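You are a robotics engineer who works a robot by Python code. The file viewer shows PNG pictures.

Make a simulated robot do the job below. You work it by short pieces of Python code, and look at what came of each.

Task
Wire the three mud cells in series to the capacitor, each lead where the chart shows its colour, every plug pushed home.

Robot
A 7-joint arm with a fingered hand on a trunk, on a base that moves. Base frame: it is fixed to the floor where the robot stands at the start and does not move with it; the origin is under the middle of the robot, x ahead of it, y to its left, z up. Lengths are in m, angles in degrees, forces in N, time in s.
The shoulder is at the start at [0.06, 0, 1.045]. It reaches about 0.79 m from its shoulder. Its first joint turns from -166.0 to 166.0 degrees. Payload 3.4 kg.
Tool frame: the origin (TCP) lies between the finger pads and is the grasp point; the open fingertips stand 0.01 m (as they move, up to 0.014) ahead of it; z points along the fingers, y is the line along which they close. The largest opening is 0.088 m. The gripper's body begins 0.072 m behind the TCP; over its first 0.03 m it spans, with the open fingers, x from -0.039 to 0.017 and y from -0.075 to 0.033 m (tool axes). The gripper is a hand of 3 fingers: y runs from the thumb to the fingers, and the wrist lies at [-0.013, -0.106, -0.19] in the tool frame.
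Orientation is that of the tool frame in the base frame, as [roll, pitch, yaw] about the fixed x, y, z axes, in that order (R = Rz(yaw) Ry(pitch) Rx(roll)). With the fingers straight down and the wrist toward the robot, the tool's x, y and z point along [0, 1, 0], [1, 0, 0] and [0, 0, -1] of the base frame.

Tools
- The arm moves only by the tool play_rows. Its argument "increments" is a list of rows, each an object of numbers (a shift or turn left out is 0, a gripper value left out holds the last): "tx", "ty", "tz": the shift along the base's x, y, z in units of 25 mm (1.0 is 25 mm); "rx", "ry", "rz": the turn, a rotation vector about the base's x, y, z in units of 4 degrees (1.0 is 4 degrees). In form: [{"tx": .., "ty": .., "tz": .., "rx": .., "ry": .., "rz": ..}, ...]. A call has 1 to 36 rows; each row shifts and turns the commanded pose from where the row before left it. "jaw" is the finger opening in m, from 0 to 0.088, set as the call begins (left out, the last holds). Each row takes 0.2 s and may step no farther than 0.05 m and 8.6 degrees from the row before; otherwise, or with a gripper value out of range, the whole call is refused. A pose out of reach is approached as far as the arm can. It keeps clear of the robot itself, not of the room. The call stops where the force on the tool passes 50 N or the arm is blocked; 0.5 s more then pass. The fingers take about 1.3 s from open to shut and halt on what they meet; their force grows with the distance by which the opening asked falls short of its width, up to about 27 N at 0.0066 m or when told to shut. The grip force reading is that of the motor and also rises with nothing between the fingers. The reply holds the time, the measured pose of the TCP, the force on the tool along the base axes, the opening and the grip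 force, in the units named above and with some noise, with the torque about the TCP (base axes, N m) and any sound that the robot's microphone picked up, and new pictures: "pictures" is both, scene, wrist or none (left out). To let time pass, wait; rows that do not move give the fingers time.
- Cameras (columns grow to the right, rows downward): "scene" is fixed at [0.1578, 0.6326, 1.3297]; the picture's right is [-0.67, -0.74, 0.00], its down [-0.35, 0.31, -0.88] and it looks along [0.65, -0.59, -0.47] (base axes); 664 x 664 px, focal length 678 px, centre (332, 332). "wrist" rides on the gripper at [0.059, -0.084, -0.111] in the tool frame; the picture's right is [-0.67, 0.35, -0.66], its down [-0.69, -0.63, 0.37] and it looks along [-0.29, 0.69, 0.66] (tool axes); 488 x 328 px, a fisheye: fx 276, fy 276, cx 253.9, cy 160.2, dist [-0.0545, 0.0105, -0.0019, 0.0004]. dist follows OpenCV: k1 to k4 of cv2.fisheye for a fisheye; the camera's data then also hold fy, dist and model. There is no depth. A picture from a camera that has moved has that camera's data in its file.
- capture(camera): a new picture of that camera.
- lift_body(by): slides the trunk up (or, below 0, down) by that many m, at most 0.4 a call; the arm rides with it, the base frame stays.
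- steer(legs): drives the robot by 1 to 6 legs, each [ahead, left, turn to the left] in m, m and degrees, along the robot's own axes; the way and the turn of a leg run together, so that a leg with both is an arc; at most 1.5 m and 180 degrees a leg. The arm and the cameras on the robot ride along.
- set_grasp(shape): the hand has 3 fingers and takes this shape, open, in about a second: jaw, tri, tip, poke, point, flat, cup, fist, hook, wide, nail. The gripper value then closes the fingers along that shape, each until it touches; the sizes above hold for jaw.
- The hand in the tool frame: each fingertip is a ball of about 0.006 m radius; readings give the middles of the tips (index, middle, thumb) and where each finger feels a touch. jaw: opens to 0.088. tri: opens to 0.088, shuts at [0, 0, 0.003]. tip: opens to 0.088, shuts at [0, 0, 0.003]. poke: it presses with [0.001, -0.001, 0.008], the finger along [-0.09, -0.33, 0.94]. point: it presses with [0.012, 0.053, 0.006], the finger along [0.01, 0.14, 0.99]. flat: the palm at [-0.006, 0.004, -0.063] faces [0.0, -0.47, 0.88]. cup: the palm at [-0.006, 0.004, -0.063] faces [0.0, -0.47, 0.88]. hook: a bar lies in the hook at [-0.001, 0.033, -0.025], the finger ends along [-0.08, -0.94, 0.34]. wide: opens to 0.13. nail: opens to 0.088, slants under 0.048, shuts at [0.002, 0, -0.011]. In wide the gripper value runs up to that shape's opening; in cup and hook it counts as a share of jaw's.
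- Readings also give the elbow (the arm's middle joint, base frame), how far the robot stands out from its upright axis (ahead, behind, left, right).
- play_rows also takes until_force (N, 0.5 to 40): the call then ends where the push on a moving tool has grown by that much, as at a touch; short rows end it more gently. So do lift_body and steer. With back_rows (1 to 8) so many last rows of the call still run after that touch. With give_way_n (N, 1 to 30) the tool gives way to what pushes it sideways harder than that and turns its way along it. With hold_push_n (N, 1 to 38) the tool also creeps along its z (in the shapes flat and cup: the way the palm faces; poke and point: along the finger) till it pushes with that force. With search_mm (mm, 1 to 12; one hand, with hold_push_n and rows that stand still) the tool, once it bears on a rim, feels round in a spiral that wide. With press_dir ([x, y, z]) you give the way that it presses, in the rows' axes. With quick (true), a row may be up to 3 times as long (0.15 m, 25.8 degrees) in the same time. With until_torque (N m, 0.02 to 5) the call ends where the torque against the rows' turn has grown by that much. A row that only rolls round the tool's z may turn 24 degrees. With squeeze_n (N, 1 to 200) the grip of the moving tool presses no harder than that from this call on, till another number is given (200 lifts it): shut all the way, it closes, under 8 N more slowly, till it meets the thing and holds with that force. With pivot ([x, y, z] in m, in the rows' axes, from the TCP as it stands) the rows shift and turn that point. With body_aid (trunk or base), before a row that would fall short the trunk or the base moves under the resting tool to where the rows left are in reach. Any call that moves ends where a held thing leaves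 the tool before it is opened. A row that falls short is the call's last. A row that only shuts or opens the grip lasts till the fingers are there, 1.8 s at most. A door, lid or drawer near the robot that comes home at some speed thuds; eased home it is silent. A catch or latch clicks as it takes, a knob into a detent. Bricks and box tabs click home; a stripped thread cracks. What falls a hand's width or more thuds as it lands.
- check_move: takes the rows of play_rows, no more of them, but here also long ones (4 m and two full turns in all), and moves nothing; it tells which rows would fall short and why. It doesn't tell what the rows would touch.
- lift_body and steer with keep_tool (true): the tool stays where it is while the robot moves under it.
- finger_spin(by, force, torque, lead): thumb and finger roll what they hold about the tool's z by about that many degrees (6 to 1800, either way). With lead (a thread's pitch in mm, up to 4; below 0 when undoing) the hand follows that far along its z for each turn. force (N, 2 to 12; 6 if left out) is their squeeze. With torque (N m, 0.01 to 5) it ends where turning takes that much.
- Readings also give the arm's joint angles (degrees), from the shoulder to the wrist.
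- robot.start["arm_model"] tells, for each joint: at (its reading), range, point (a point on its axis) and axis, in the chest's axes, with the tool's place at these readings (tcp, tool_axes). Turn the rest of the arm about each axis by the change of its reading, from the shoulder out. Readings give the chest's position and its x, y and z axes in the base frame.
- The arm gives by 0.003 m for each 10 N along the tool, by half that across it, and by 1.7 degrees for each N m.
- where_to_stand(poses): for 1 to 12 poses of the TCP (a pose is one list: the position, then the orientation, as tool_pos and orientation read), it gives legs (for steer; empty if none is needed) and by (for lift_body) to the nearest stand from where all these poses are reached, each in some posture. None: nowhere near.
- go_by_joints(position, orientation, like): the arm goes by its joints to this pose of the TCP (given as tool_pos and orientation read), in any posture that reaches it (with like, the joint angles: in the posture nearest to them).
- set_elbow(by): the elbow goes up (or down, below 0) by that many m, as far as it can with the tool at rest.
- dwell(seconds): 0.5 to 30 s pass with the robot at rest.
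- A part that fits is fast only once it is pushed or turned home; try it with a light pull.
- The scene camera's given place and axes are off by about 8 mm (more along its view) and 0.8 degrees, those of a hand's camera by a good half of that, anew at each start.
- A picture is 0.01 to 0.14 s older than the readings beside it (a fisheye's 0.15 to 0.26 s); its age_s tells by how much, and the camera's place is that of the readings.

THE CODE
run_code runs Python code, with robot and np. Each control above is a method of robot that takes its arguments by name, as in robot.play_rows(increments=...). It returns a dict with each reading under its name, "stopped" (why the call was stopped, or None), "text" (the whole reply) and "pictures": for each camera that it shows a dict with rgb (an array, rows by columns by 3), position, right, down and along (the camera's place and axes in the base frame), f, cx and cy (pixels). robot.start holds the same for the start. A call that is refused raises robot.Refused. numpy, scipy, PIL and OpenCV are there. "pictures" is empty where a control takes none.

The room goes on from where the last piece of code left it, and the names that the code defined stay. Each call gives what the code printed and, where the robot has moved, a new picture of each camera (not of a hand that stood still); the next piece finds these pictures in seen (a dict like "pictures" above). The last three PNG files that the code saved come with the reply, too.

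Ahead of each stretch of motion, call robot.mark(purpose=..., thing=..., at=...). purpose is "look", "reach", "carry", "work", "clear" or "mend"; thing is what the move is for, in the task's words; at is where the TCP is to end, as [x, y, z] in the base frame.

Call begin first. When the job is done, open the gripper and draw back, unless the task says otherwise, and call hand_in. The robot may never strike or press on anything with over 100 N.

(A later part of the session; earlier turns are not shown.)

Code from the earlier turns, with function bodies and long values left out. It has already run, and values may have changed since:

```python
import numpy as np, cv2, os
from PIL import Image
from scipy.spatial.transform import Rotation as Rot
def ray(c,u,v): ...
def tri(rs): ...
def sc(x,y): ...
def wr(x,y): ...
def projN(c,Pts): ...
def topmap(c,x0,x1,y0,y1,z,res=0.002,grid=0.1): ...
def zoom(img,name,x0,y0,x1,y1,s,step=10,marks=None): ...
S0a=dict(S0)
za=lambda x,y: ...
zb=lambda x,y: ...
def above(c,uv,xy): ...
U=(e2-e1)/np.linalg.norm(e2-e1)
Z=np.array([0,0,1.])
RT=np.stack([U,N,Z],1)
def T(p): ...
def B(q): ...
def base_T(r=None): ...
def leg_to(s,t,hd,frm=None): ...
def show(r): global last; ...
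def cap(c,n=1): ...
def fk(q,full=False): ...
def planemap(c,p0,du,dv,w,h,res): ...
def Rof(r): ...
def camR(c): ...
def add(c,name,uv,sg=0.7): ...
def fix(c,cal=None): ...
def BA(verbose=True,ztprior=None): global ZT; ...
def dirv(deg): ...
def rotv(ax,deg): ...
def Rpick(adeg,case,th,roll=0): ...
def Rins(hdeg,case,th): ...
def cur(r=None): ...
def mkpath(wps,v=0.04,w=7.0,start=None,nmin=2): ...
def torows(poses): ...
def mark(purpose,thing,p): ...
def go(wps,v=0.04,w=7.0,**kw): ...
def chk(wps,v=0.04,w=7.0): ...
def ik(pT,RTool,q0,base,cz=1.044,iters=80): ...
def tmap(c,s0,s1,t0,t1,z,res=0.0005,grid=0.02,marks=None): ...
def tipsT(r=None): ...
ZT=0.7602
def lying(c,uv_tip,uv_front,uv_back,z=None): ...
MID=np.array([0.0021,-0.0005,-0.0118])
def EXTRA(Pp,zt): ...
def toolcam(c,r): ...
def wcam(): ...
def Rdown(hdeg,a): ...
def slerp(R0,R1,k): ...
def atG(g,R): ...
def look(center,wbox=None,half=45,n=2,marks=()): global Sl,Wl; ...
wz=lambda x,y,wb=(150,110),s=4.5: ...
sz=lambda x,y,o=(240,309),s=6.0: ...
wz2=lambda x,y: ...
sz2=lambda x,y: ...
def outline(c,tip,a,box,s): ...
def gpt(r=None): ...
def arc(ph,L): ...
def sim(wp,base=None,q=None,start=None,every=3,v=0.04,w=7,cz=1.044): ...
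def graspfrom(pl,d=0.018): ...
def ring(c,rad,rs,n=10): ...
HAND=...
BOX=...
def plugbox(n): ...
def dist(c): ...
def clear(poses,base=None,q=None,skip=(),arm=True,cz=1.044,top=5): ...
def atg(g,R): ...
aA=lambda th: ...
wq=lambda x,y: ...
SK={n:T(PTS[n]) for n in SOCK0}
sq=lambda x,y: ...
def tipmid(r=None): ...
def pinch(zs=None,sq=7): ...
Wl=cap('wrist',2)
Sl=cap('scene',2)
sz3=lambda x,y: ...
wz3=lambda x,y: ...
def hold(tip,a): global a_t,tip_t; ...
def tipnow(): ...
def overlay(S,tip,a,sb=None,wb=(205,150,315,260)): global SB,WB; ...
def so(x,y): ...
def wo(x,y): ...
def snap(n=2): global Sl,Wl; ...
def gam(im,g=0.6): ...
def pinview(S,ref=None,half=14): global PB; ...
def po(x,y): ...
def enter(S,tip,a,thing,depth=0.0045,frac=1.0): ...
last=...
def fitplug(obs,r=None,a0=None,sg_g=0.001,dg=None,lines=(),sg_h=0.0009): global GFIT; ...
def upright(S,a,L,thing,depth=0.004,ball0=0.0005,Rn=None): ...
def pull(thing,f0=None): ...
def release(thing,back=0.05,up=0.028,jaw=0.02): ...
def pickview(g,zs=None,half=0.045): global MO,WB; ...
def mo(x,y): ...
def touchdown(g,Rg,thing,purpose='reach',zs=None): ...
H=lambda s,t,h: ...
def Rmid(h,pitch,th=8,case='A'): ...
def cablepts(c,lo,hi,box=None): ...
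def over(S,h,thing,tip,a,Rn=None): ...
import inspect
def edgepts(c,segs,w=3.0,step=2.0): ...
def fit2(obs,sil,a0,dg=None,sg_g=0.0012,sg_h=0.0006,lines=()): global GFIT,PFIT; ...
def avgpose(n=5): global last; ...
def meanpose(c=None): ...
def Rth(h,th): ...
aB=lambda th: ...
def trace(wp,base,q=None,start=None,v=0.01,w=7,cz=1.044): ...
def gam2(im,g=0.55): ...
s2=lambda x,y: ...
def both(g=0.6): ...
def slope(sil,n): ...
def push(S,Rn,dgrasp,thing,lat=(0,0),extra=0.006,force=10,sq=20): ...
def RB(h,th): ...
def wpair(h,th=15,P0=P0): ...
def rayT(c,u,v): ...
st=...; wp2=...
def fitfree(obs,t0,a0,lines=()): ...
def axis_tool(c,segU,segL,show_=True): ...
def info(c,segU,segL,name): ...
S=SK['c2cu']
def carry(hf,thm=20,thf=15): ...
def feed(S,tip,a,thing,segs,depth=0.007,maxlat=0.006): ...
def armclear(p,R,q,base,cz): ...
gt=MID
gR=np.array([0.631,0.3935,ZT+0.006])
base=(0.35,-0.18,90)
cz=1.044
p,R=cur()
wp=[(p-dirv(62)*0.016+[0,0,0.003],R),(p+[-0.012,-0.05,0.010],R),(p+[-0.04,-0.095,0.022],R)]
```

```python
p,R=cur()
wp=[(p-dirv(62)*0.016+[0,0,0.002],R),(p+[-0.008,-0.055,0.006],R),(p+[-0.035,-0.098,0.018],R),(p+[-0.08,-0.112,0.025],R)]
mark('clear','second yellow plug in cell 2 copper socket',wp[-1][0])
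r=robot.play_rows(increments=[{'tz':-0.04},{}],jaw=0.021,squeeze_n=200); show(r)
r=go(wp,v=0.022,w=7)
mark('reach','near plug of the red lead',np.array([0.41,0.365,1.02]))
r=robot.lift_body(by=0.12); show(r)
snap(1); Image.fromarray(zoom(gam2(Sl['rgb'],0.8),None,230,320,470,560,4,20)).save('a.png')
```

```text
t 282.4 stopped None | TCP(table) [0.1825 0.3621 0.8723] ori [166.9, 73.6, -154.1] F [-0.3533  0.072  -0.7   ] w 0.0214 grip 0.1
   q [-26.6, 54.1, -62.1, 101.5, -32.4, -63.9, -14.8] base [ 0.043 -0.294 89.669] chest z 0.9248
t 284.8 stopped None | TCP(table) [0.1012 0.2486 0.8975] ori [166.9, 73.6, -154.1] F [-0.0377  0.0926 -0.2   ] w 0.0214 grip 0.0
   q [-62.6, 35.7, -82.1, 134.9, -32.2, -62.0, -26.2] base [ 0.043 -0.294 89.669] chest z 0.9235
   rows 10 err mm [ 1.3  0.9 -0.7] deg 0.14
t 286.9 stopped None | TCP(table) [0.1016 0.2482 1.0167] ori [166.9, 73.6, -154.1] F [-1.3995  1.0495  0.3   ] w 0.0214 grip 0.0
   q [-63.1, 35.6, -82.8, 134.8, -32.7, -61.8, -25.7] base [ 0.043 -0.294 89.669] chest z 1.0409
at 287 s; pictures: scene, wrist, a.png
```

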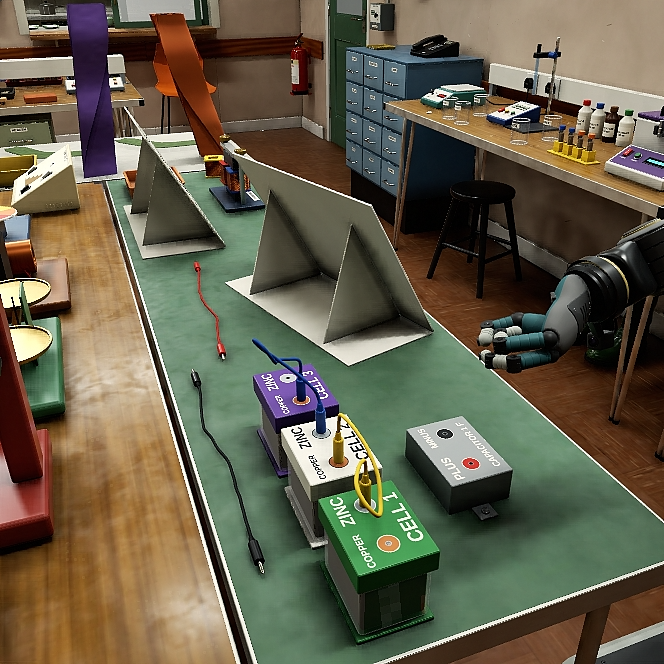

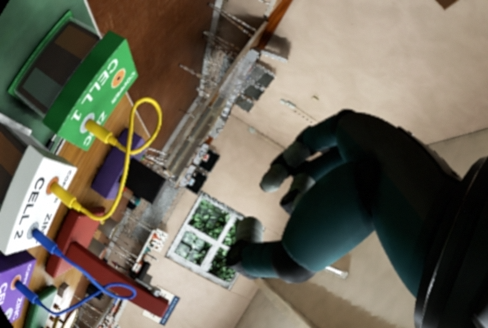

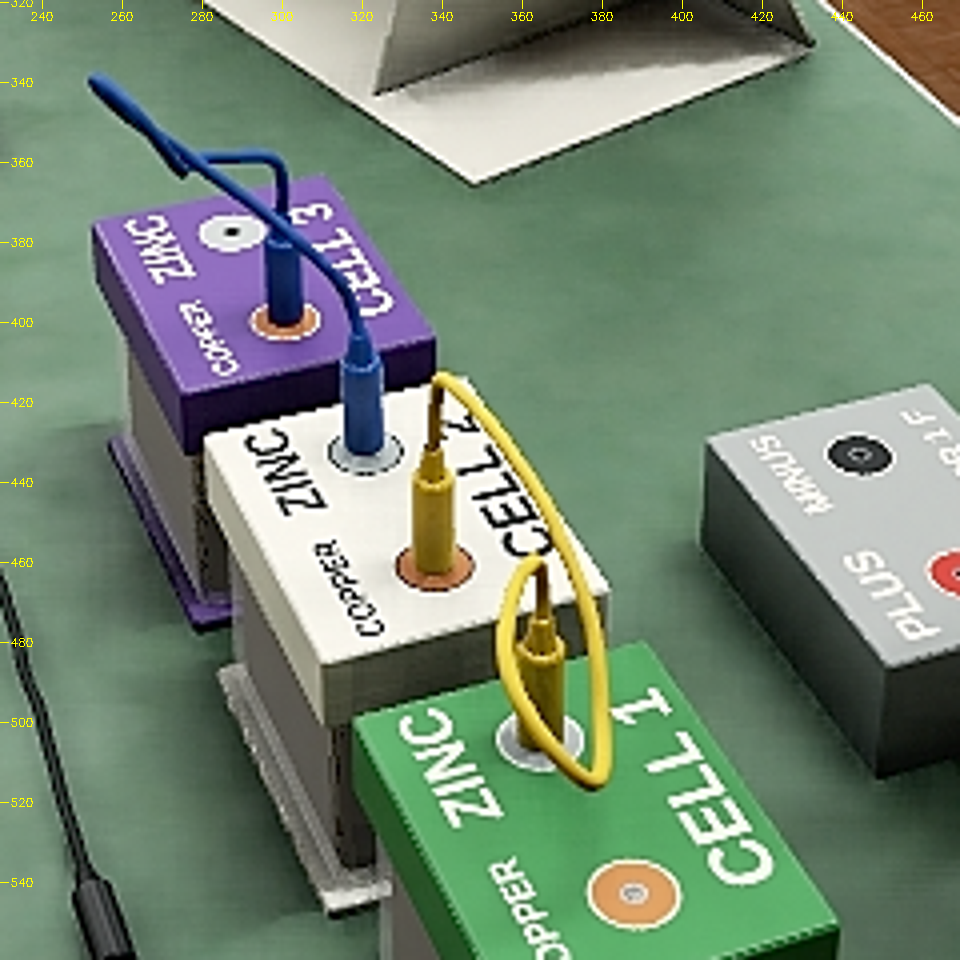

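```python
for nm,sp,wp_ in (('blue end',(253.5,339.5),(135,293)),('yellow end',(378,515),(147,99)),('blue low',(275,362),(59,312))):
    P,e=tri([ray(fix(Sl),*sp),ray(fix(Wl),*wp_)]); print(nm,T(P),np.round(e,4))
r=robot.steer(legs=[leg_to(0.35,-0.18,90)]); show(r)
```

```text
blue end [0.2495 0.4237 0.9842] [0. 0.]
yellow end [0.0489 0.3666 0.895 ] [0.0002 0.0002]
blue low [0.3174 0.3836 0.9123] [0.0013 0.0013]
t 289.3 stopped None | TCP(table) [0.3985 0.3638 1.0162] ori [166.7, 73.6, -153.7] F [0.2915 0.8747 0.3   ] w 0.0214 grip 0.1
   q [-63.1, 35.6, -82.8, 134.8, -32.7, -61.8, -25.7] base [ 0.349 -0.182 90.269] chest z 1.0415
at 289 s; pictures: scene, wrist
```

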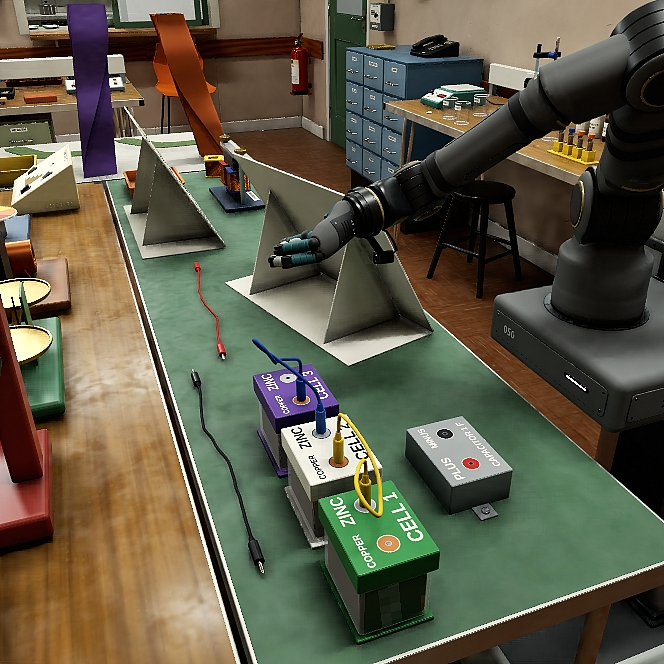

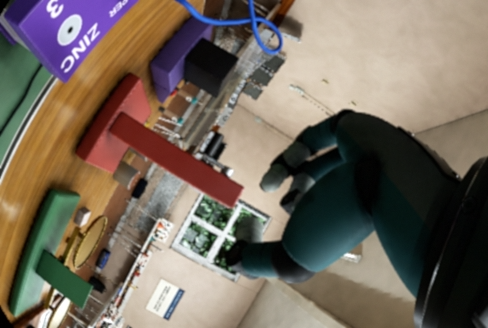

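```python
BOX['bloop']=(np.array([0.23,0.35,0.895]),np.array([0.325,0.43,0.99]))
BOX['yloop']=(np.array([0.045,0.335,0.885]),np.array([0.115,0.38,0.93]))
gt=MID; gR=np.array([0.633,0.3933,ZT+0.006]); Rg=Rpick(173,'B',5,2); cz=last['chest position'][2]; base=base_T()
hov=atg(gR+[-0.045,0.003,0.045],Rg)
qg,e1,e2,_=ik(*atg(gR,Rg),[-1,104,-88,69,-39,-72,112],base,cz); qh,e1,e2,_=ik(*hov,qg,base,cz); print(qg.round(0),qh.round(0),e1)
def fkT(q,base=None,cz=None):
    base=base or base_T(); cz=cz or last['chest position'][2]
    p,R,pts,axs=fk(np.array(q,float),True); Rb=rotv(Z,base[2]); pb=np.array([base[0],base[1],cz]); return Rb@p+pb,Rb@R,pts@Rb.T+pb
def qclear(q,top=3):
    p,R,pts=fkT(q); sph=[(k,p+R@c,rad) for k,l in HAND.items() for c,rad in l]
    sph+=[('forearm',pts[5]+(pts[4]-pts[5])*k,0.043) for k in np.linspace(0.1,1,10)]+[('elbow',pts[3],0.06)]+[('upper',pts[1]+(pts[3]-pts[1])*k,0.055) for k in (0.4,0.6,0.8)]
    out={}
    for k,c,rad in sph:
        for o,d in dist(c).items():
            if o=='table' and k in('thumb','fing'): continue
            out[(k,o)]=min(out.get((k,o),9),d-rad)
    return p.round(3),[(k,round(v*1e3)) for k,v in sorted(out.items(),key=lambda x:x[1])[:top]]
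q0=np.array(last['joint angles'])
for k in np.linspace(0,1,9): print(round(k,2),*qclear(q0+(qh-q0)*k))
print(qclear(qg))
wp=[atg([0.48,0.385,0.91],slerp(cur()[1],Rg,0.65)),hov,atg(gR,Rg)]; sim(wp,cz=cz); clear(mkpath(wp),cz=cz)
```

```text
[ -1. 104. -89.  69. -39. -71. 112.] [-12. 102. -92.  81. -41. -76. 116.] 8.76572076240574e-05
0.0 [0.403 0.366 1.017] [(('fing', 'bloop'), 32), (('palm', 'bloop'), 45), (('wrist', 'chart'), 68)]
0.12 [0.434 0.387 1.029] [(('wrist', 'chart'), 54), (('fing', 'bloop'), 68), (('palm', 'bloop'), 71)]
0.25 [0.46  0.405 1.032] [(('wrist', 'chart'), 49), (('forearm', 'chart'), 71), (('flange', 'chart'), 77)]
0.38 [0.482 0.42  1.023] [(('wrist', 'chart'), 49), (('forearm', 'chart'), 65), (('flange', 'chart'), 82)]
0.5 [0.503 0.432 1.002] [(('wrist', 'chart'), 51), (('forearm', 'chart'), 61), (('flange', 'chart'), 87)]
0.62 [0.524 0.437 0.967] [(('wrist', 'chart'), 51), (('forearm', 'chart'), 57), (('flange', 'chart'), 89)]
0.75 [0.546 0.435 0.921] [(('wrist', 'chart'), 45), (('forearm', 'chart'), 48), (('flange', 'chart'), 87)]
0.88 [0.568 0.422 0.864] [(('forearm', 'chart'), 38), (('wrist', 'chart'), 39), (('flange', 'chart'), 87)]
1.0 [0.589 0.397 0.8  ] [(('forearm', 'chart'), 39), (('wrist', 'chart'), 42), (('palm', 'table'), 86)]
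(array([0.634, 0.394, 0.755]), [(('forearm', 'chart'), 33), (('palm', 'table'), 41), (('wrist', 'chart'), 52)])
0 [-64.  36. -83. 135. -32. -62. -26.] err 0.0001 0.0 elbow [ 0.22 -0.02  1.25] wrist [0.409 0.154 1.074] cam [0.413 0.205 0.982]
3 [-62.  33. -79. 133. -31. -52. -16.] err 0.0 0.0 elbow [ 0.23 -0.02  1.26] wrist [0.402 0.167 1.075] cam [0.395 0.209 0.98 ]
6 [-51.  32. -69. 127. -35. -41.   2.] err 0.0 0.0 elbow [ 0.25 -0.    1.26] wrist [0.414 0.192 1.071] cam [0.389 0.223 0.975]
9 [-33.  34. -56. 118. -47. -35.  27.] err 0.0 0.0 elbow [0.28 0.03 1.25] wrist [0.448 0.22  1.059] cam [0.403 0.244 0.968]
12 [-14.  42. -45. 106. -66. -33.  58.] err 0.0 0.0 elbow [0.33 0.07 1.22] wrist [0.503 0.25  1.036] cam [0.44  0.273 0.956]
15 [  3.  58. -40.  85. -83. -41.  92.] err 0.0 0.0 elbow [0.38 0.11 1.16] wrist [0.59  0.278 0.992] cam [0.512 0.304 0.928]
18 [ 15.  72. -38.  69. -83. -44.  95.] err 0.0 0.0 elbow [0.43 0.12 1.1 ] wrist [0.649 0.279 0.939] cam [0.57  0.306 0.877]
clear: [(('forearm', 'chart'), -9, 18), (('fing', 'bloop'), 28, 2), (('wrist', 'chart'), 30, 11), (('palm', 'bloop'), 36, 3), (('palm', 'table'), 41, 18)] ik err 0.0001 q [ 15.  72. -38.  69. -83. -44.  95.]
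at 289 s; pictures: none, as the robot has not moved
```

```python
def ori(R): return Rot.from_matrix(RT@R).as_euler('xyz',degrees=True).round(2).tolist()
print(ori(cur()[1]),last['orientation'])
mark('reach','near plug of the red lead',hov[0])
r=robot.go_by_joints(position=[float(x) for x in B(hov[0])],orientation=ori(Rg),like=[float(x) for x in qh.round(1)]); show(r)
print(qclear(last['joint angles']))
snap(3); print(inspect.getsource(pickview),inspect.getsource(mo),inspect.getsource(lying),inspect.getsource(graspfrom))
pickview(gR,ZT)
```

```text
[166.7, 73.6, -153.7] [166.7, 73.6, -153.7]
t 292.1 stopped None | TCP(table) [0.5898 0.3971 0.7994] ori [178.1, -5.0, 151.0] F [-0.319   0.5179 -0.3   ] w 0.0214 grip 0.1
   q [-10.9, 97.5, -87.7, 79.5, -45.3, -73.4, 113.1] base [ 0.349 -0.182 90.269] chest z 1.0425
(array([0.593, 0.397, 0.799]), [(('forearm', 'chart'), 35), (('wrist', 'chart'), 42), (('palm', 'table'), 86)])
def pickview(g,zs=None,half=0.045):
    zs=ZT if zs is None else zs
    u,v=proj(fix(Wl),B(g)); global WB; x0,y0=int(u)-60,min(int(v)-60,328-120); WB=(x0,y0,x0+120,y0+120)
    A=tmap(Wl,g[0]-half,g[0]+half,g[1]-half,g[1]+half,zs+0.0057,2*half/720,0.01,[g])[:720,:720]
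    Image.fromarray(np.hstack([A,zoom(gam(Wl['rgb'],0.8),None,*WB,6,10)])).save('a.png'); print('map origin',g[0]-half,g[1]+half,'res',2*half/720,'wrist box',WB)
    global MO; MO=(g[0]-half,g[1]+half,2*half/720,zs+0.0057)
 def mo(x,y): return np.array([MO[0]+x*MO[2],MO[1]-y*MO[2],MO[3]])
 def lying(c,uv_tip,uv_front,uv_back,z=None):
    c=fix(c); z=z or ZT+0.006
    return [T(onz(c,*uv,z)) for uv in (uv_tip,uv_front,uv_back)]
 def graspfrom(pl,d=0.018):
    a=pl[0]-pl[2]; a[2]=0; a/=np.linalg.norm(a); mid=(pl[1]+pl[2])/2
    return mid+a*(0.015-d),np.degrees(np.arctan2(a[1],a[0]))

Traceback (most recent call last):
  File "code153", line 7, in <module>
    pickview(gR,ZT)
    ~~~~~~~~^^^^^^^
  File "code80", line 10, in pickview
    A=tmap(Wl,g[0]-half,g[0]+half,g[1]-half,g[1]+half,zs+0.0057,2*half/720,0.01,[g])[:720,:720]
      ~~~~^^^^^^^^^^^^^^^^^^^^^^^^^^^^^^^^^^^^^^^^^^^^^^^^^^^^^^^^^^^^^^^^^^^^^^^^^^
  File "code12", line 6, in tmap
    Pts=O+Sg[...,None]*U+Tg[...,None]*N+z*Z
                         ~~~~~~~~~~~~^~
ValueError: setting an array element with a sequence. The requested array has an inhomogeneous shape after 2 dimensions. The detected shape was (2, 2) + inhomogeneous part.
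at 292 s; pictures: scene, wrist
```

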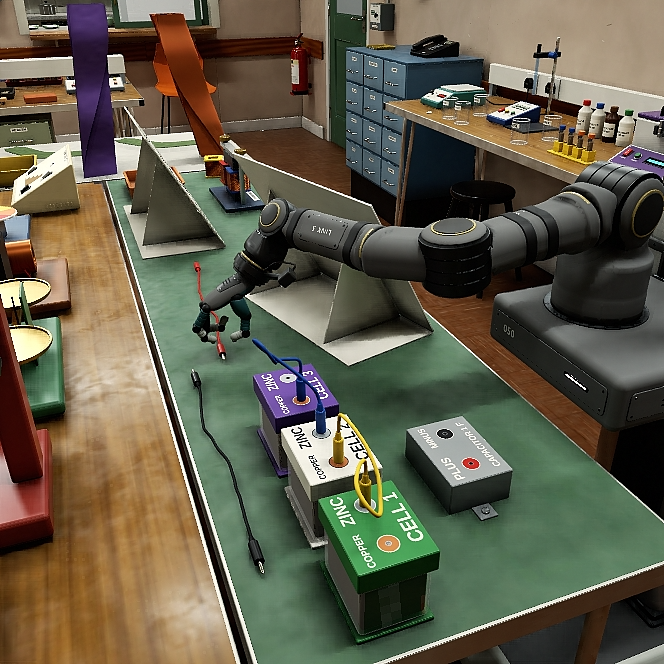

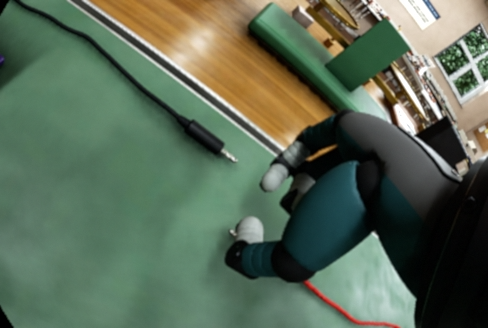

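```python
N=RT[:,1].copy(); print(U,N)
Image.fromarray(np.hstack([zoom(gam2(Wl['rgb'],0.8),None,170,105,250,185,9,10),zoom(gam2(Wl['rgb'],0.8),None,200,195,280,275,9,10)])).save('a.png')
Image.fromarray(np.hstack([zoom(gam2(S0a['rgb'],0.8),None,205,335,235,365,24,5),zoom(gam2(S0a['rgb'],0.8),None,180,362,210,392,24,5)])).save('b.png')
```

```text
[ 0.9261 -0.3773  0.    ] [0.3773 0.9261 0.    ]
at 292 s; pictures: a.png, b.png
```

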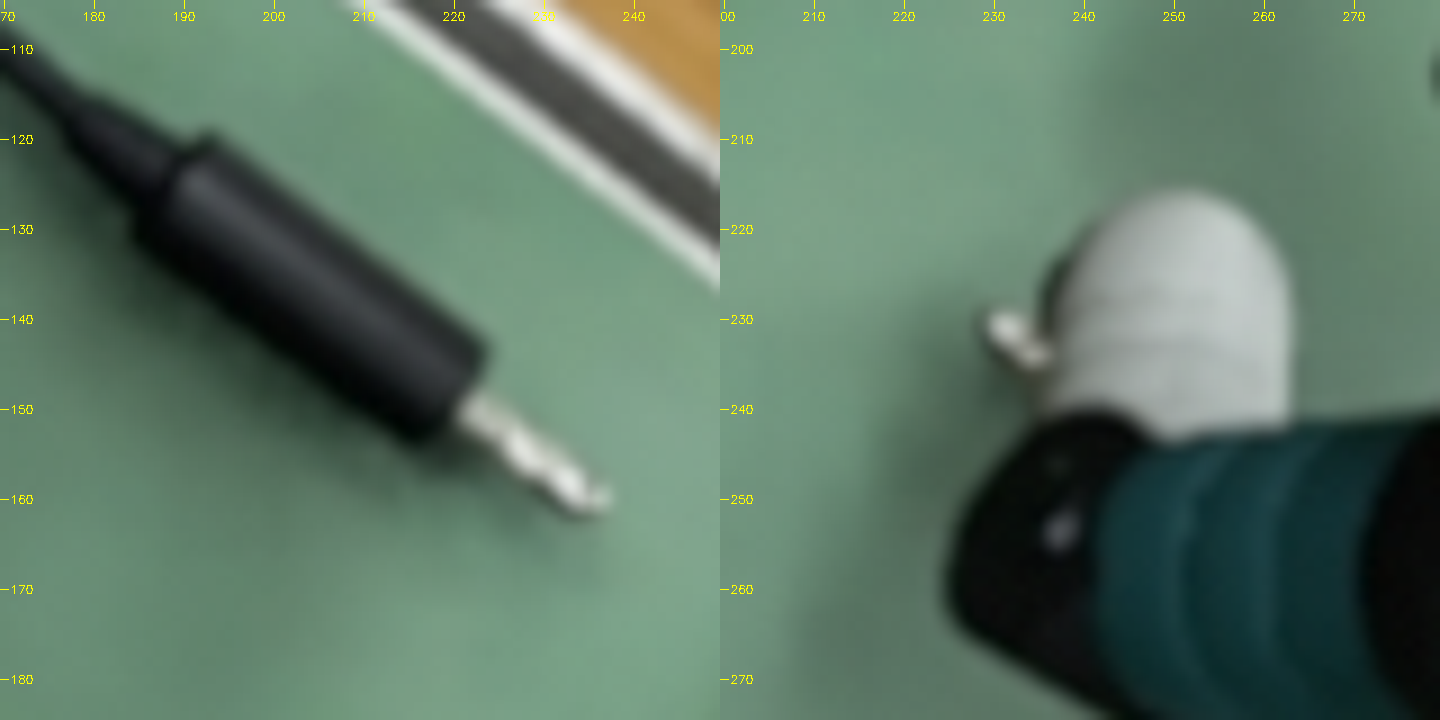

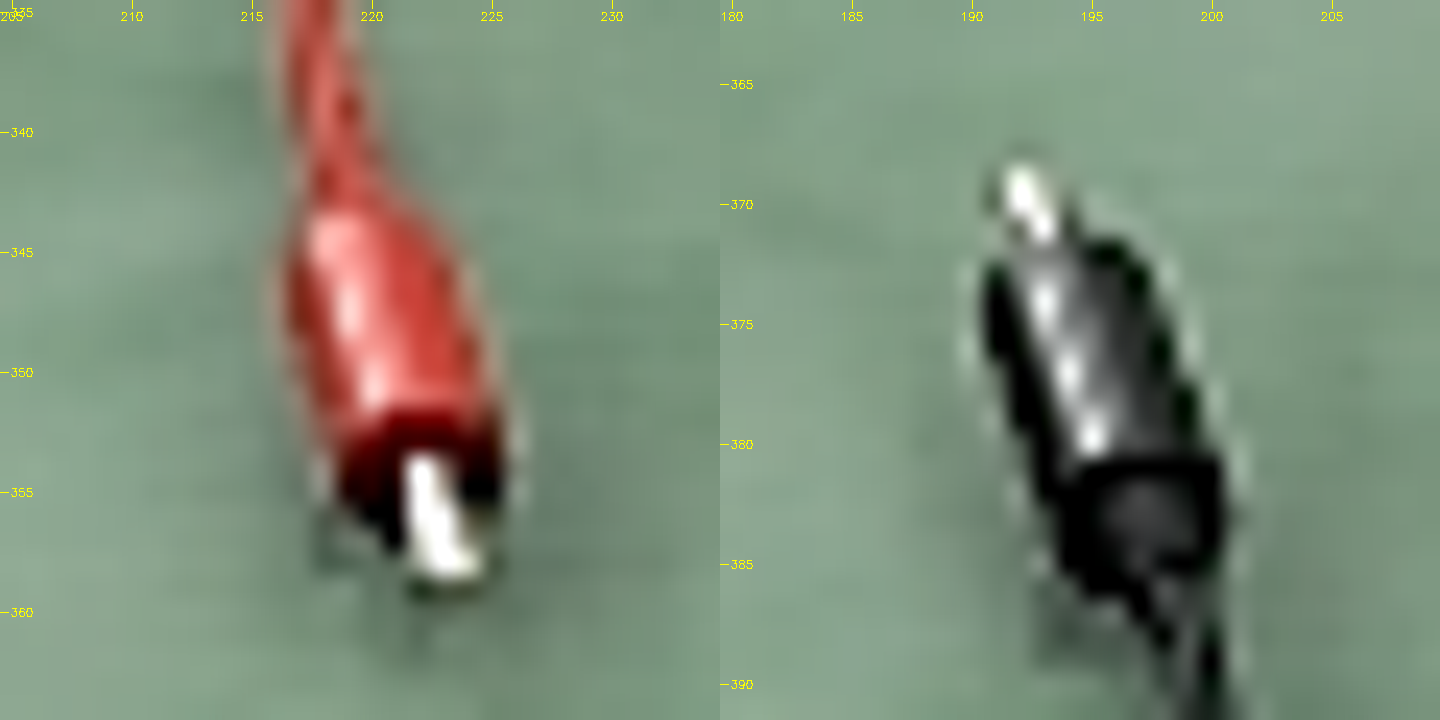

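```python
def onT(c,u,v,z=None):
    z=ZT+0.0055 if z is None else z; o,d=rayT(fix(c),u,v); return o+d*(z-o[2])/d[2]
bW=[onT(Wl,*x) for x in ((237.3,161),(219.8,148.6),(188.6,125))]; bS=[onT(S0a,*x) for x in ((192,368.8),(194.2,374.3),(196.9,383.2))]
rW=onT(Wl,228.3,229.5); rS=[onT(S0a,*x) for x in ((223.1,358.6),(222.0,354.2),(219.9,346))]
print('black wrist',np.round(bW,4)); print('black scene',np.round(bS,4)); print('red wrist tip',rW); print('red scene',np.round(rS,4))
print(np.linalg.norm(bW[1]-bW[2]),np.linalg.norm(bW[0]-bW[1]))
for nm,v in (('bW',bW),('bS',bS),('rS',rS)): d=v[0]-v[2]; print(nm,np.degrees(np.arctan2(d[1],d[0])))
print(meanpose()[0],cur()[0])
```

```text
black wrist [[0.585  0.4535 0.7663]
 [0.5684 0.453  0.7663]
 [0.5392 0.4533 0.7663]]
black scene [[0.5829 0.4508 0.7663]
 [0.5648 0.4506 0.7663]
 [0.5371 0.4515 0.7663]]
red wrist tip [0.5969 0.3989 0.7663]
red scene [[0.597  0.3971 0.7663]
 [0.612  0.3956 0.7663]
 [0.6409 0.3929 0.7663]]
0.02918691514905802 0.016666137048582105
bW 0.297660290903072
bS -0.8880744704175939
rS 174.50351327764355
[0.5902 0.3972 0.7991] [0.5898 0.3971 0.7994]
at 292 s; pictures: none, as the robot has not moved
```

```python
gR=np.array([0.6313,0.3957,ZT+0.006])
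r=touchdown(gR,Rg,'near plug of the red lead'); print(qclear(r['joint angles']))
snap(2); pickview(gR,ZT)
```

```text
t 296.0 stopped stopped in row 11: the force on the tool changed by as much as was asked; the commanded pose now lies on the row's line, as far along as the tool got | TCP(table) [0.6307 0.3954 0.7561] ori [178.1, -5.0, 151.0] F [ 0.3533 -0.072   0.7   ] w 0.0215 grip 0.1
   q [-0.7, 100.9, -85.3, 67.9, -43.0, -69.3, 110.5] base [ 0.349 -0.182 90.269] chest z 1.0427
[None, None, [-0.0017, -0.0156, -0.0048]]
tip heights [5.8693 6.554 ] mid-g [-1.5814 -0.6302  0.2116]
(array([0.634, 0.395, 0.756]), [(('forearm', 'chart'), 32), (('palm', 'table'), 43), (('wrist', 'chart'), 52)])
map origin 0.5862999999999999 0.4407 res 0.000125 wrist box (203, 144, 323, 264)
at 296 s; pictures: scene, wrist, a.png
```

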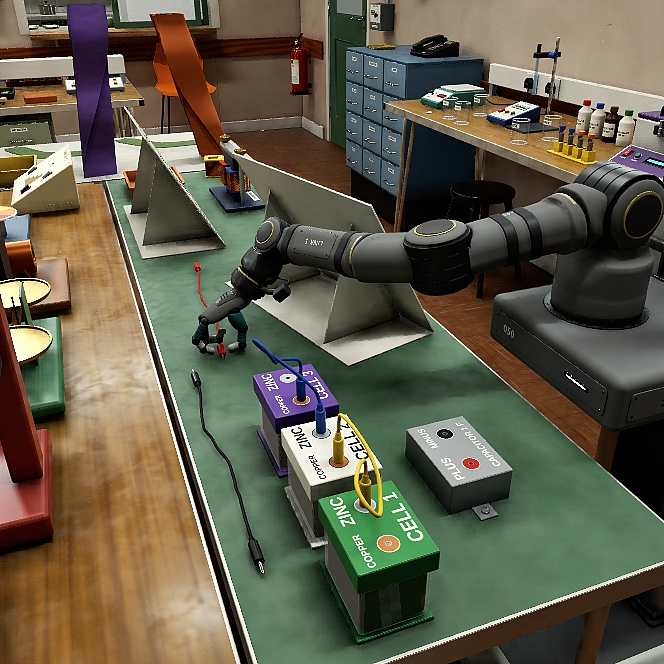

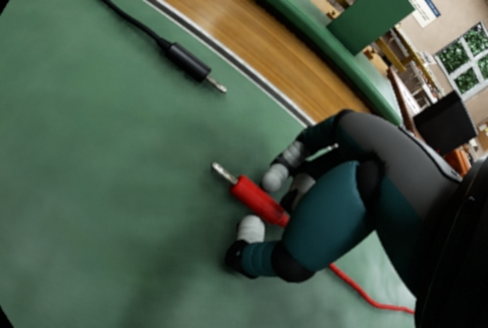

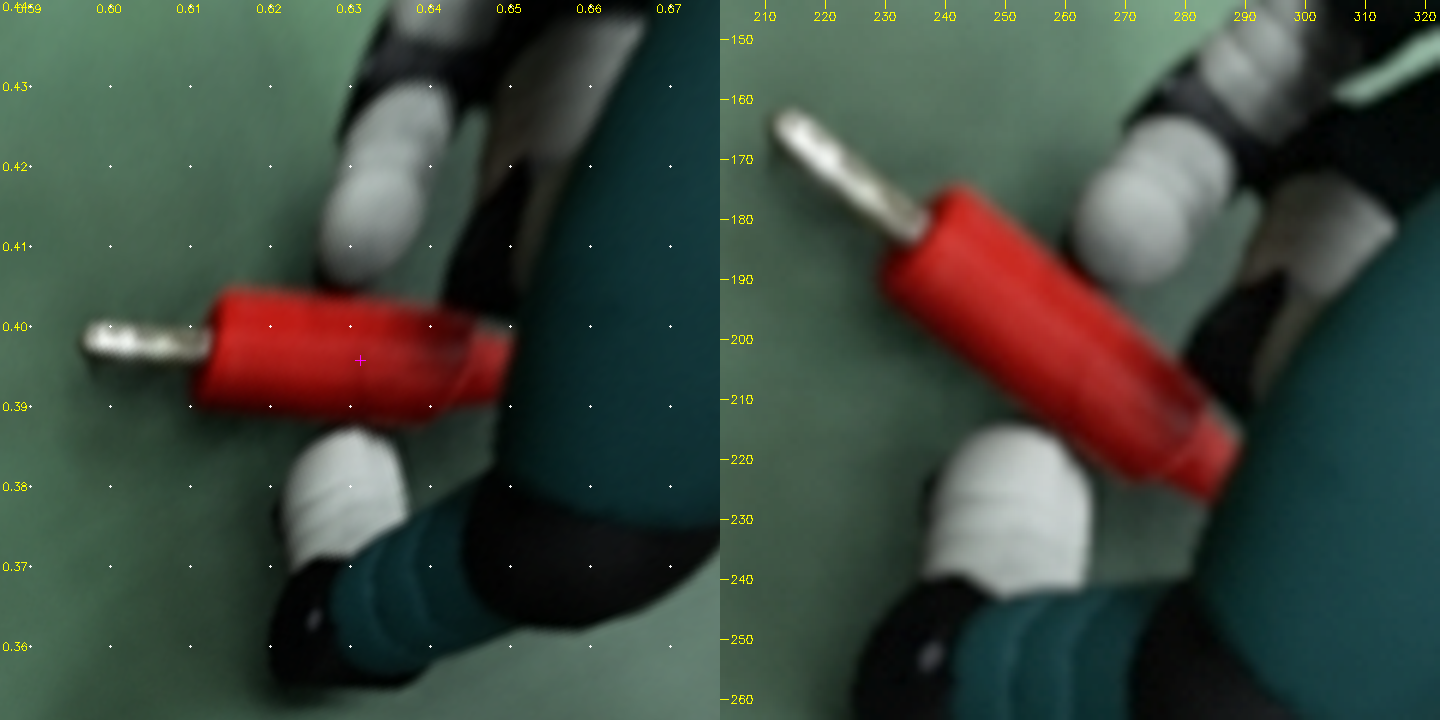

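```python
mark('reach','near plug of the red lead',cur()[0])
r=pinch(sq=9)
p,R=cur(); mark('carry','red plug to the capacitor plus socket',p+[-0.02,0,0.025])
r=go([(p+[0,0,0.008],R),(p+[-0.02,-0.001,0.026],R)],v=0.008); print(r['fingertips'],r.get('touch')); print(qclear(r['joint angles']))
snap(2); WB=(195,140,315,260); SB=(200,305,260,365); both()
```

```text
t 298.9 stopped None | TCP(table) [0.6318 0.3954 0.755 ] ori [178.1, -5.0, 151.1] F [ 0.0377 -0.0926  4.9   ] w 0.0077 grip 9.2
   q [-0.5, 101.0, -85.1, 67.4, -43.0, -68.9, 110.5] base [ 0.349 -0.182 90.269] chest z 1.0427
[[0.0025, 0.0083, -0.0115], [-0.0071, -0.0017, -0.0486], [0.0022, -0.0121, -0.0132]] [[0.0029, 0.0041, -0.0119], None, [0.001, -0.0097, -0.0105]]
tip heights [6.1908 7.1835]
t 300.8 stopped None | TCP(table) [0.6102 0.395  0.7793] ori [178.1, -5.0, 151.1] F [-0.144  -0.7066 -0.3   ] w 0.0072 grip 9.0
   q [-6.0, 98.1, -85.4, 74.7, -45.0, -71.4, 110.8] base [ 0.349 -0.182 90.269] chest z 1.0427
   rows 7 err mm [ 1.6 -0.6  1.7] deg 0.0
[[0.0025, 0.0083, -0.0115], [-0.0071, -0.0017, -0.0486], [0.0024, -0.0119, -0.013]] [[0.0033, 0.0039, -0.0111], None, [0.0015, -0.0071, -0.0113]]
(array([0.615, 0.394, 0.78 ]), [(('forearm', 'chart'), 32), (('wrist', 'chart'), 44), (('palm', 'table'), 66)])
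at 301 s; pictures: scene, wrist, a.png
```

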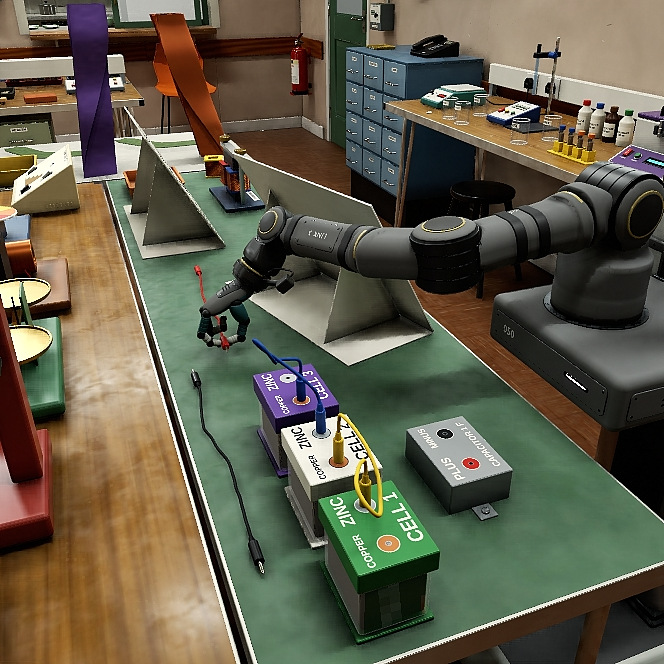

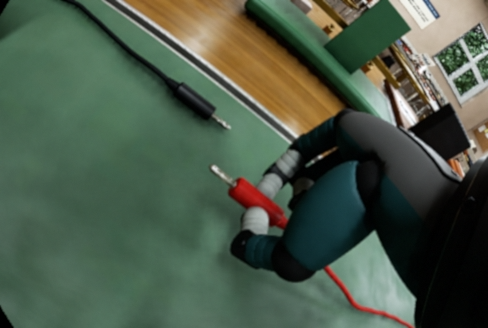

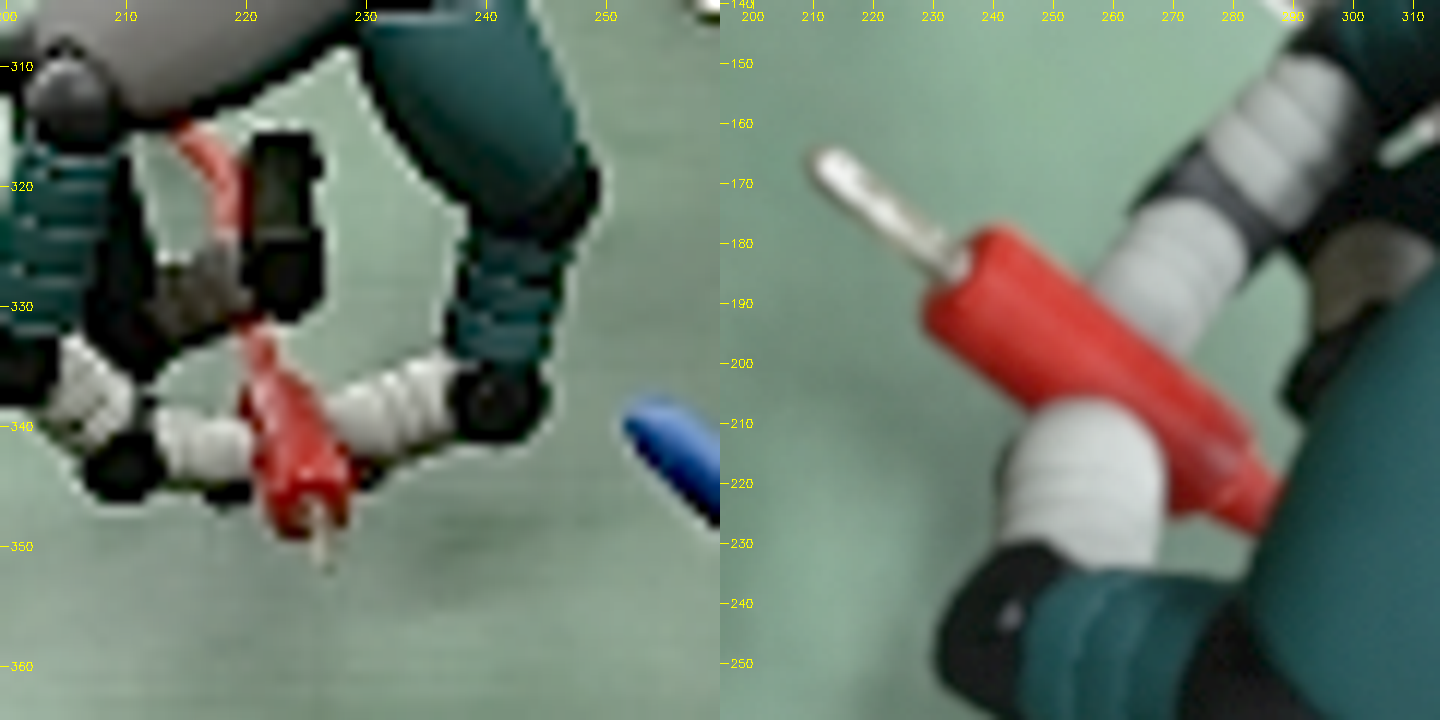

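```python
gt=tipmid(); cz=last['chest position'][2]
R1=Rpick(180,'B',-8,2); R2=Rpick(190,'B',-10,2)
wp=[atg([0.53,0.39,0.802],slerp(cur()[1],R1,.6)),atg([0.468,0.365,0.808],R1),atg([0.45,0.325,0.81],R2)]
sim(wp,cz=cz,v=0.03); q=clear(mkpath(wp,0.03),cz=cz,top=6)
b0=np.array(base_T()); b1=np.array([0.31,-0.40,90])
for k in np.linspace(0,1,7):
    bb=b0+(b1-b0)*k; clear([(wp[-1][0]+np.r_[(bb-b0)[:2],0],wp[-1][1])],base=bb,q=q,cz=cz,top=4)
st=(wp[-1][0]+np.r_[(b1-b0)[:2],0],wp[-1][1]); print(st[0])
S=SK['plus']
wp2=[atg([0.30,0.12,0.835],Rpick(185,'B',-5,2)),atg([0.09,0.14,0.84],Rpick(180,'B',-5,2))]
wp3=[atg([0.12,0.16,0.86],Rth(205,140)),atg(S+[0,0,0.046],RB(62,10)),atg(S+[0,0,0.018],RB(62,20))]
q2=sim(wp2,base=b1,q=q,start=st,cz=cz); clear(mkpath(wp2,start=st),base=b1,q=q,cz=cz)
q3=sim(wp3,base=b1,q=q2,start=wp2[-1],cz=cz); clear(mkpath(wp3,start=wp2[-1]),base=b1,q=q2,cz=cz)
```

```text
0 [ -7.  98. -85.  75. -45. -71. 111.] err 0.0 0.0 elbow [0.35 0.14 1.  ] wrist [0.626 0.28  0.964] cam [0.546 0.307 0.901]
3 [-21.  99. -86.  88. -45. -70. 108.] err 0.0 0.0 elbow [0.29 0.13 1.  ] wrist [0.558 0.28  0.973] cam [0.484 0.303 0.903]
6 [-41.  99. -86. 105. -45. -67. 107.] err 0.0 0.0 elbow [0.2  0.09 1.  ] wrist [0.468 0.261 0.981] cam [0.401 0.279 0.903]
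9 [-49. 100. -84. 118. -40. -75.  93.] err 0.0 0.0 elbow [0.18 0.07 0.99] wrist [0.454 0.214 0.984] cam [0.388 0.22  0.902]
clear: [(('palm', 'c3'), 28, 9), (('fing', 'c3'), 34, 9), (('forearm', 'chart'), 35, 0), (('wrist', 'chart'), 38, 9), (('cam', 'c3'), 39, 6), (('thumb', 'c3'), 43, 8)] ik err 0.0002 q [-49. 100. -84. 118. -40. -75.  93.]
Traceback (most recent call last):
  File "code158", line 7, in <module>
    bb=b0+(b1-b0)*k; clear([(wp[-1][0]+np.r_[(bb-b0)[:2],0],wp[-1][1])],base=bb,q=q,cz=cz,top=4)
                     ~~~~~^^^^^^^^^^^^^^^^^^^^^^^^^^^^^^^^^^^^^^^^^^^^^^^^^^^^^^^^^^^^^^^^^^^^^^
  File "code52", line 24, in clear
    out={}; q=last['joint angles'] if q is None else q; base=base or base_T(); worst=0
                                                             ^^^^^^^^^^^^^^^^
ValueError: The truth value of an array with more than one element is ambiguous. Use a.any() or a.all()
at 301 s; pictures: none, as the robot has not moved
```

```python
for k in np.linspace(0,1,7):
    bb=b0+(b1-b0)*k; clear([(wp[-1][0]+np.r_[(bb-b0)[:2],0],wp[-1][1])],base=tuple(bb),q=q,cz=cz,top=4)
st=(wp[-1][0]+np.r_[(b1-b0)[:2],0],wp[-1][1]); print(st[0]); b1=tuple(b1)
S=SK['plus']
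wp2=[atg([0.30,0.12,0.835],Rpick(185,'B',-5,2)),atg([0.09,0.14,0.84],Rpick(180,'B',-5,2))]
wp3=[atg([0.12,0.16,0.86],Rth(205,140)),atg(S+[0,0,0.046],RB(62,10)),atg(S+[0,0,0.018],RB(62,20))]
q2=sim(wp2,base=b1,q=q,start=st,cz=cz); clear(mkpath(wp2,start=st),base=b1,q=q,cz=cz)
q3=sim(wp3,base=b1,q=q2,start=wp2[-1],cz=cz); clear(mkpath(wp3,start=wp2[-1]),base=b1,q=q2,cz=cz)
```

```text
clear: [(('palm', 'c3'), 28, 0), (('fing', 'c3'), 34, 0), (('wrist', 'chart'), 38, 0), (('thumb', 'c3'), 44, 0)] ik err 0.0 q [-49. 100. -84. 118. -40. -75.  93.]
clear: [(('palm', 'c3'), 22, 0), (('fing', 'c3'), 27, 0), (('wrist', 'chart'), 30, 0), (('thumb', 'c3'), 58, 0)] ik err 0.0 q [-49. 100. -84. 118. -40. -75.  93.]
clear: [(('fing', 'c3'), 26, 0), (('wrist', 'chart'), 35, 0), (('palm', 'c3'), 38, 0), (('flange', 'chart'), 54, 0)] ik err 0.0 q [-49. 100. -84. 118. -40. -75.  93.]
clear: [(('fing', 'c3'), 50, 0), (('wrist', 'chart'), 51, 0), (('flange', 'chart'), 56, 0), (('palm', 'c3'), 68, 0)] ik err 0.0 q [-49. 100. -84. 118. -40. -75.  93.]
clear: [(('flange', 'chart'), 68, 0), (('wrist', 'chart'), 74, 0), (('fing', 'c3'), 84, 0), (('palm', 'table'), 84, 0)] ik err 0.0 q [-50. 100. -84. 118. -40. -75.  93.]
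clear: [(('flange', 'chart'), 79, 0), (('palm', 'table'), 84, 0), (('wrist', 'chart'), 101, 0), (('palm', 'chart'), 105, 0)] ik err 0.0 q [-50. 100. -84. 118. -41. -75.  93.]
clear: [(('palm', 'table'), 84, 0), (('flange', 'chart'), 96, 0), (('palm', 'chart'), 112, 0), (('fing', 'cap'), 118, 0)] ik err 0.0 q [-50. 100. -84. 118. -41. -75.  93.]
[0.4154 0.11   0.7984]
0 [-50. 100. -84. 118. -41. -75.  93.] err 0.0 0.0 elbow [ 0.14 -0.15  0.99] wrist [ 0.415 -0.004  0.984] cam [0.35  0.002 0.902]
3 [-61.  98. -86. 120. -47. -70. 107.] err 0.0 0.0 elbow [ 0.1  -0.19  1.  ] wrist [0.347 0.005 1.004] cam [0.278 0.015 0.926]
6 [-76.  96. -87. 116. -57. -60. 128.] err 0.0 0.0 elbow [ 0.07 -0.24  1.01] wrist [0.241 0.017 1.012] cam [0.171 0.03  0.936]
9 [-84.  90. -86. 104. -76. -48. 152.] err 0.0 0.0 elbow [ 0.06 -0.28  1.04] wrist [0.13  0.026 1.014] cam [0.06  0.043 0.939]
11 [-84.  86. -82.  97. -87. -43. 163.] err 0.0001 0.0 elbow [ 0.06 -0.28  1.06] wrist [0.09  0.03  1.014] cam [0.02  0.047 0.939]
clear: [(('fing', 'cap'), 25, 5), (('thumb', 'cap'), 46, 8), (('palm', 'cap'), 66, 5), (('palm', 'table'), 84, 0), (('flange', 'chart'), 96, 0)] ik err 0.0002 q [-84.  86. -82.  97. -87. -43. 163.]
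0 [-84.  86. -82.  97. -87. -43. 163.] err 0.0001 0.0 elbow [ 0.06 -0.28  1.06] wrist [0.09  0.03  1.014] cam [0.02  0.047 0.939]
3 [-85.  89. -85.  95. -94. -42. 160.] err 0.0 0.0 elbow [ 0.05 -0.28  1.04] wrist [0.071 0.027 1.017] cam [0.017 0.04  0.929]
6 [ -87.   92.  -86.   94. -105.  -36.  154.] err 0.0 0.0 elbow [ 0.05 -0.29  1.03] wrist [0.054 0.02  1.007] cam [0.027 0.032 0.907]
9 [ -89.   92.  -81.   96. -114.  -23.  146.] err 0.0 0.0 elbow [ 0.05 -0.3   1.03] wrist [0.056 0.008 0.98 ] cam [0.056 0.026 0.877]
12 [ -77.   67.  -55.  107. -132.   22.  129.] err 0.0 0.0 elbow [ 0.08 -0.26  1.13] wrist [ 0.114 -0.009  0.941] cam [0.123 0.026 0.843]
15 [ -65.   64.  -45.  112. -155.   50.  129.] err 0.0 0.0 elbow [ 0.1  -0.21  1.13] wrist [ 0.177 -0.014  0.904] cam [0.19  0.038 0.815]
18 [ -64.   68.  -47.  111. -164.   48.  143.] err 0.001 1.3 elbow [ 0.1  -0.21  1.12] wrist [ 0.191 -0.007  0.896] cam [0.198 0.036 0.803]
clear: [(('fing', 'cap'), 8, 18), (('thumb', 'cap'), 11, 18), (('palm', 'cap'), 20, 18), (('cam', 'table'), 22, 18), (('palm', 'table'), 62, 18)] ik err 0.001 q [ -64.   68.  -47.  111. -164.   48.  143.]
at 301 s; pictures: none, as the robot has not moved
```

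```python
wp=[atg([0.53,0.39,0.806],slerp(cur()[1],R1,.6)),atg([0.468,0.365,0.82],R1),atg([0.45,0.325,0.828],R2)]
q=clear(mkpath(wp,0.03),cz=cz,top=4)
for b1 in [(-0.02,-0.39,90),(0.0,-0.39,90)]:
    st=(wp[-1][0]+np.r_[(np.array(b1)-b0)[:2],0],wp[-1][1]); print(st[0])
    wp3=[atg([0.125,0.15,0.856],Rth(215,135)),atg(S+[0,0,0.046],RB(62,10)),atg(S+[0,0,0.018],RB(62,20))]
    q3=sim(wp3,base=b1,q=q,start=st,cz=cz); clear(mkpath(wp3,start=st),base=b1,q=q,cz=cz)
bm=np.array([0.33,-0.33,90]); b1=np.array([-0.02,-0.39,90])
for A_,B_ in ((b0,bm),(bm,b1)):
  for k in np.linspace(0,1,6):
    bb=A_+(B_-A_)*k; clear([(wp[-1][0]+np.r_[(bb-b0)[:2],0],wp[-1][1])],base=tuple(bb),q=q,cz=cz,top=3)
```

```text
clear: [(('wrist', 'chart'), 31, 9), (('palm', 'c3'), 33, 9), (('fing', 'c3'), 34, 9), (('forearm', 'chart'), 35, 0)] ik err 0.0002 q [-49.  99. -87. 118. -43. -76.  94.]
[0.0854 0.12   0.8164]
0 [-50.  99. -87. 118. -43. -76.  94.] err 0.0 0.0 elbow [-0.19 -0.14  1.  ] wrist [0.085 0.006 1.002] cam [0.02  0.012 0.92 ]
3 [-50. 101. -88. 119. -39. -74.  82.] err 0.0 0.0 elbow [-0.19 -0.14  0.99] wrist [0.082 0.004 1.007] cam [0.033 0.009 0.915]
6 [-50. 104. -88. 120. -30. -71.  61.] err 0.0 0.0 elbow [-0.19 -0.14  0.98] wrist [0.086 0.001 1.   ] cam [0.063 0.008 0.899]
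9 [-46. 107. -84. 118. -11. -72.  36.] err 0.0 0.0 elbow [-0.17 -0.13  0.96] wrist [ 0.114 -0.01   0.967] cam [0.112 0.013 0.865]
12 [-35. 109. -79. 110.   8. -81.  11.] err 0.0 0.0 elbow [-0.13 -0.11  0.95] wrist [ 0.164 -0.013  0.922] cam [0.174 0.031 0.828]
15 [-28. 110. -78. 103.   8. -88.   5.] err 0.0 0.0 elbow [-0.1  -0.1   0.95] wrist [ 0.192 -0.009  0.9  ] cam [0.199 0.037 0.807]
16 [-27. 110. -78. 102.   6. -87.   6.] err 0.0002 0.0 elbow [-0.1  -0.1   0.95] wrist [ 0.193 -0.006  0.898] cam [0.198 0.036 0.803]
clear: [(('fing', 'cap'), 8, 16), (('thumb', 'cap'), 11, 16), (('palm', 'cap'), 20, 16), (('cam', 'table'), 22, 16), (('palm', 'table'), 62, 16)] ik err 0.0002 q [-27. 110. -78. 102.   6. -87.   6.]
[0.1054 0.12   0.8164]
0 [-50.  99. -87. 118. -43. -76.  94.] err 0.0 0.0 elbow [-0.17 -0.14  1.  ] wrist [0.105 0.006 1.002] cam [0.04  0.012 0.92 ]
3 [-52. 101. -88. 120. -39. -73.  83.] err 0.0 0.0 elbow [-0.18 -0.15  0.99] wrist [0.093 0.004 1.007] cam [0.045 0.009 0.915]
6 [-54. 104. -88. 121. -30. -69.  63.] err 0.0 0.0 elbow [-0.18 -0.15  0.98] wrist [0.089 0.001 1.   ] cam [0.066 0.008 0.899]
9 [-50. 107. -83. 120. -11. -70.  38.] err 0.0 0.0 elbow [-0.17 -0.15  0.96] wrist [ 0.112 -0.01   0.967] cam [0.11  0.013 0.865]
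12 [-39. 109. -78. 113.   9. -79.  12.] err 0.0 0.0 elbow [-0.13 -0.12  0.95] wrist [ 0.164 -0.013  0.922] cam [0.173 0.031 0.828]
15 [-32. 110. -77. 106.   9. -86.   5.] err 0.0 0.0 elbow [-0.1  -0.11  0.95] wrist [ 0.192 -0.009  0.9  ] cam [0.199 0.037 0.807]
16 [-32. 110. -77. 105.   7. -86.   7.] err 0.0002 0.0 elbow [-0.1  -0.11  0.95] wrist [ 0.193 -0.006  0.898] cam [0.198 0.036 0.803]
clear: [(('fing', 'cap'), 8, 16), (('thumb', 'cap'), 11, 16), (('palm', 'cap'), 20, 16), (('cam', 'table'), 22, 16), (('palm', 'table'), 62, 16)] ik err 0.0002 q [-32. 110. -77. 105.   7. -86.   7.]
clear: [(('wrist', 'chart'), 31, 0), (('palm', 'c3'), 33, 0), (('fing', 'c3'), 34, 0)] ik err 0.0 q [-49.  99. -87. 118. -43. -76.  94.]
clear: [(('wrist', 'chart'), 24, 0), (('palm', 'c3'), 29, 0), (('fing', 'c3'), 30, 0)] ik err 0.0 q [-49.  99. -87. 118. -43. -76.  94.]
clear: [(('wrist', 'chart'), 26, 0), (('fing', 'c3'), 26, 0), (('palm', 'c3'), 36, 0)] ik err 0.0 q [-49.  99. -87. 118. -43. -76.  94.]
clear: [(('wrist', 'chart'), 37, 0), (('fing', 'c3'), 37, 0), (('flange', 'chart'), 46, 0)] ik err 0.0 q [-49.  99. -87. 118. -43. -76.  94.]
clear: [(('flange', 'chart'), 52, 0), (('wrist', 'chart'), 54, 0), (('fing', 'c3'), 61, 0)] ik err 0.0 q [-50.  99. -87. 118. -43. -76.  94.]
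clear: [(('flange', 'chart'), 60, 0), (('wrist', 'chart'), 74, 0), (('fing', 'c3'), 88, 0)] ik err 0.0 q [-50.  99. -87. 118. -43. -76.  94.]
clear: [(('flange', 'chart'), 60, 0), (('wrist', 'chart'), 74, 0), (('fing', 'c3'), 88, 0)] ik err 0.0 q [-50.  99. -87. 118. -43. -76.  94.]
clear: [(('fing', 'cap'), 76, 0), (('palm', 'cap'), 89, 0), (('thumb', 'cap'), 92, 0)] ik err 0.0 q [-50.  99. -87. 118. -43. -76.  94.]
clear: [(('fing', 'cap'), 19, 0), (('thumb', 'cap'), 33, 0), (('palm', 'cap'), 57, 0)] ik err 0.0 q [-50.  99. -87. 118. -43. -76.  94.]
clear: [(('fing', 'cap'), 16, 0), (('thumb', 'cap'), 33, 0), (('palm', 'cap'), 57, 0)] ik err 0.0 q [-50.  99. -87. 118. -43. -76.  94.]
clear: [(('fing', 'cap'), 17, 0), (('thumb', 'cap'), 44, 0), (('palm', 'cap'), 59, 0)] ik err 0.0 q [-50.  99. -87. 118. -43. -76.  94.]
clear: [(('fing', 'cap'), 66, 0), (('thumb', 'cap'), 80, 0), (('palm', 'cap'), 86, 0)] ik err 0.0 q [-50.  99. -87. 118. -43. -76.  94.]
at 301 s; pictures: none, as the robot has not moved
```

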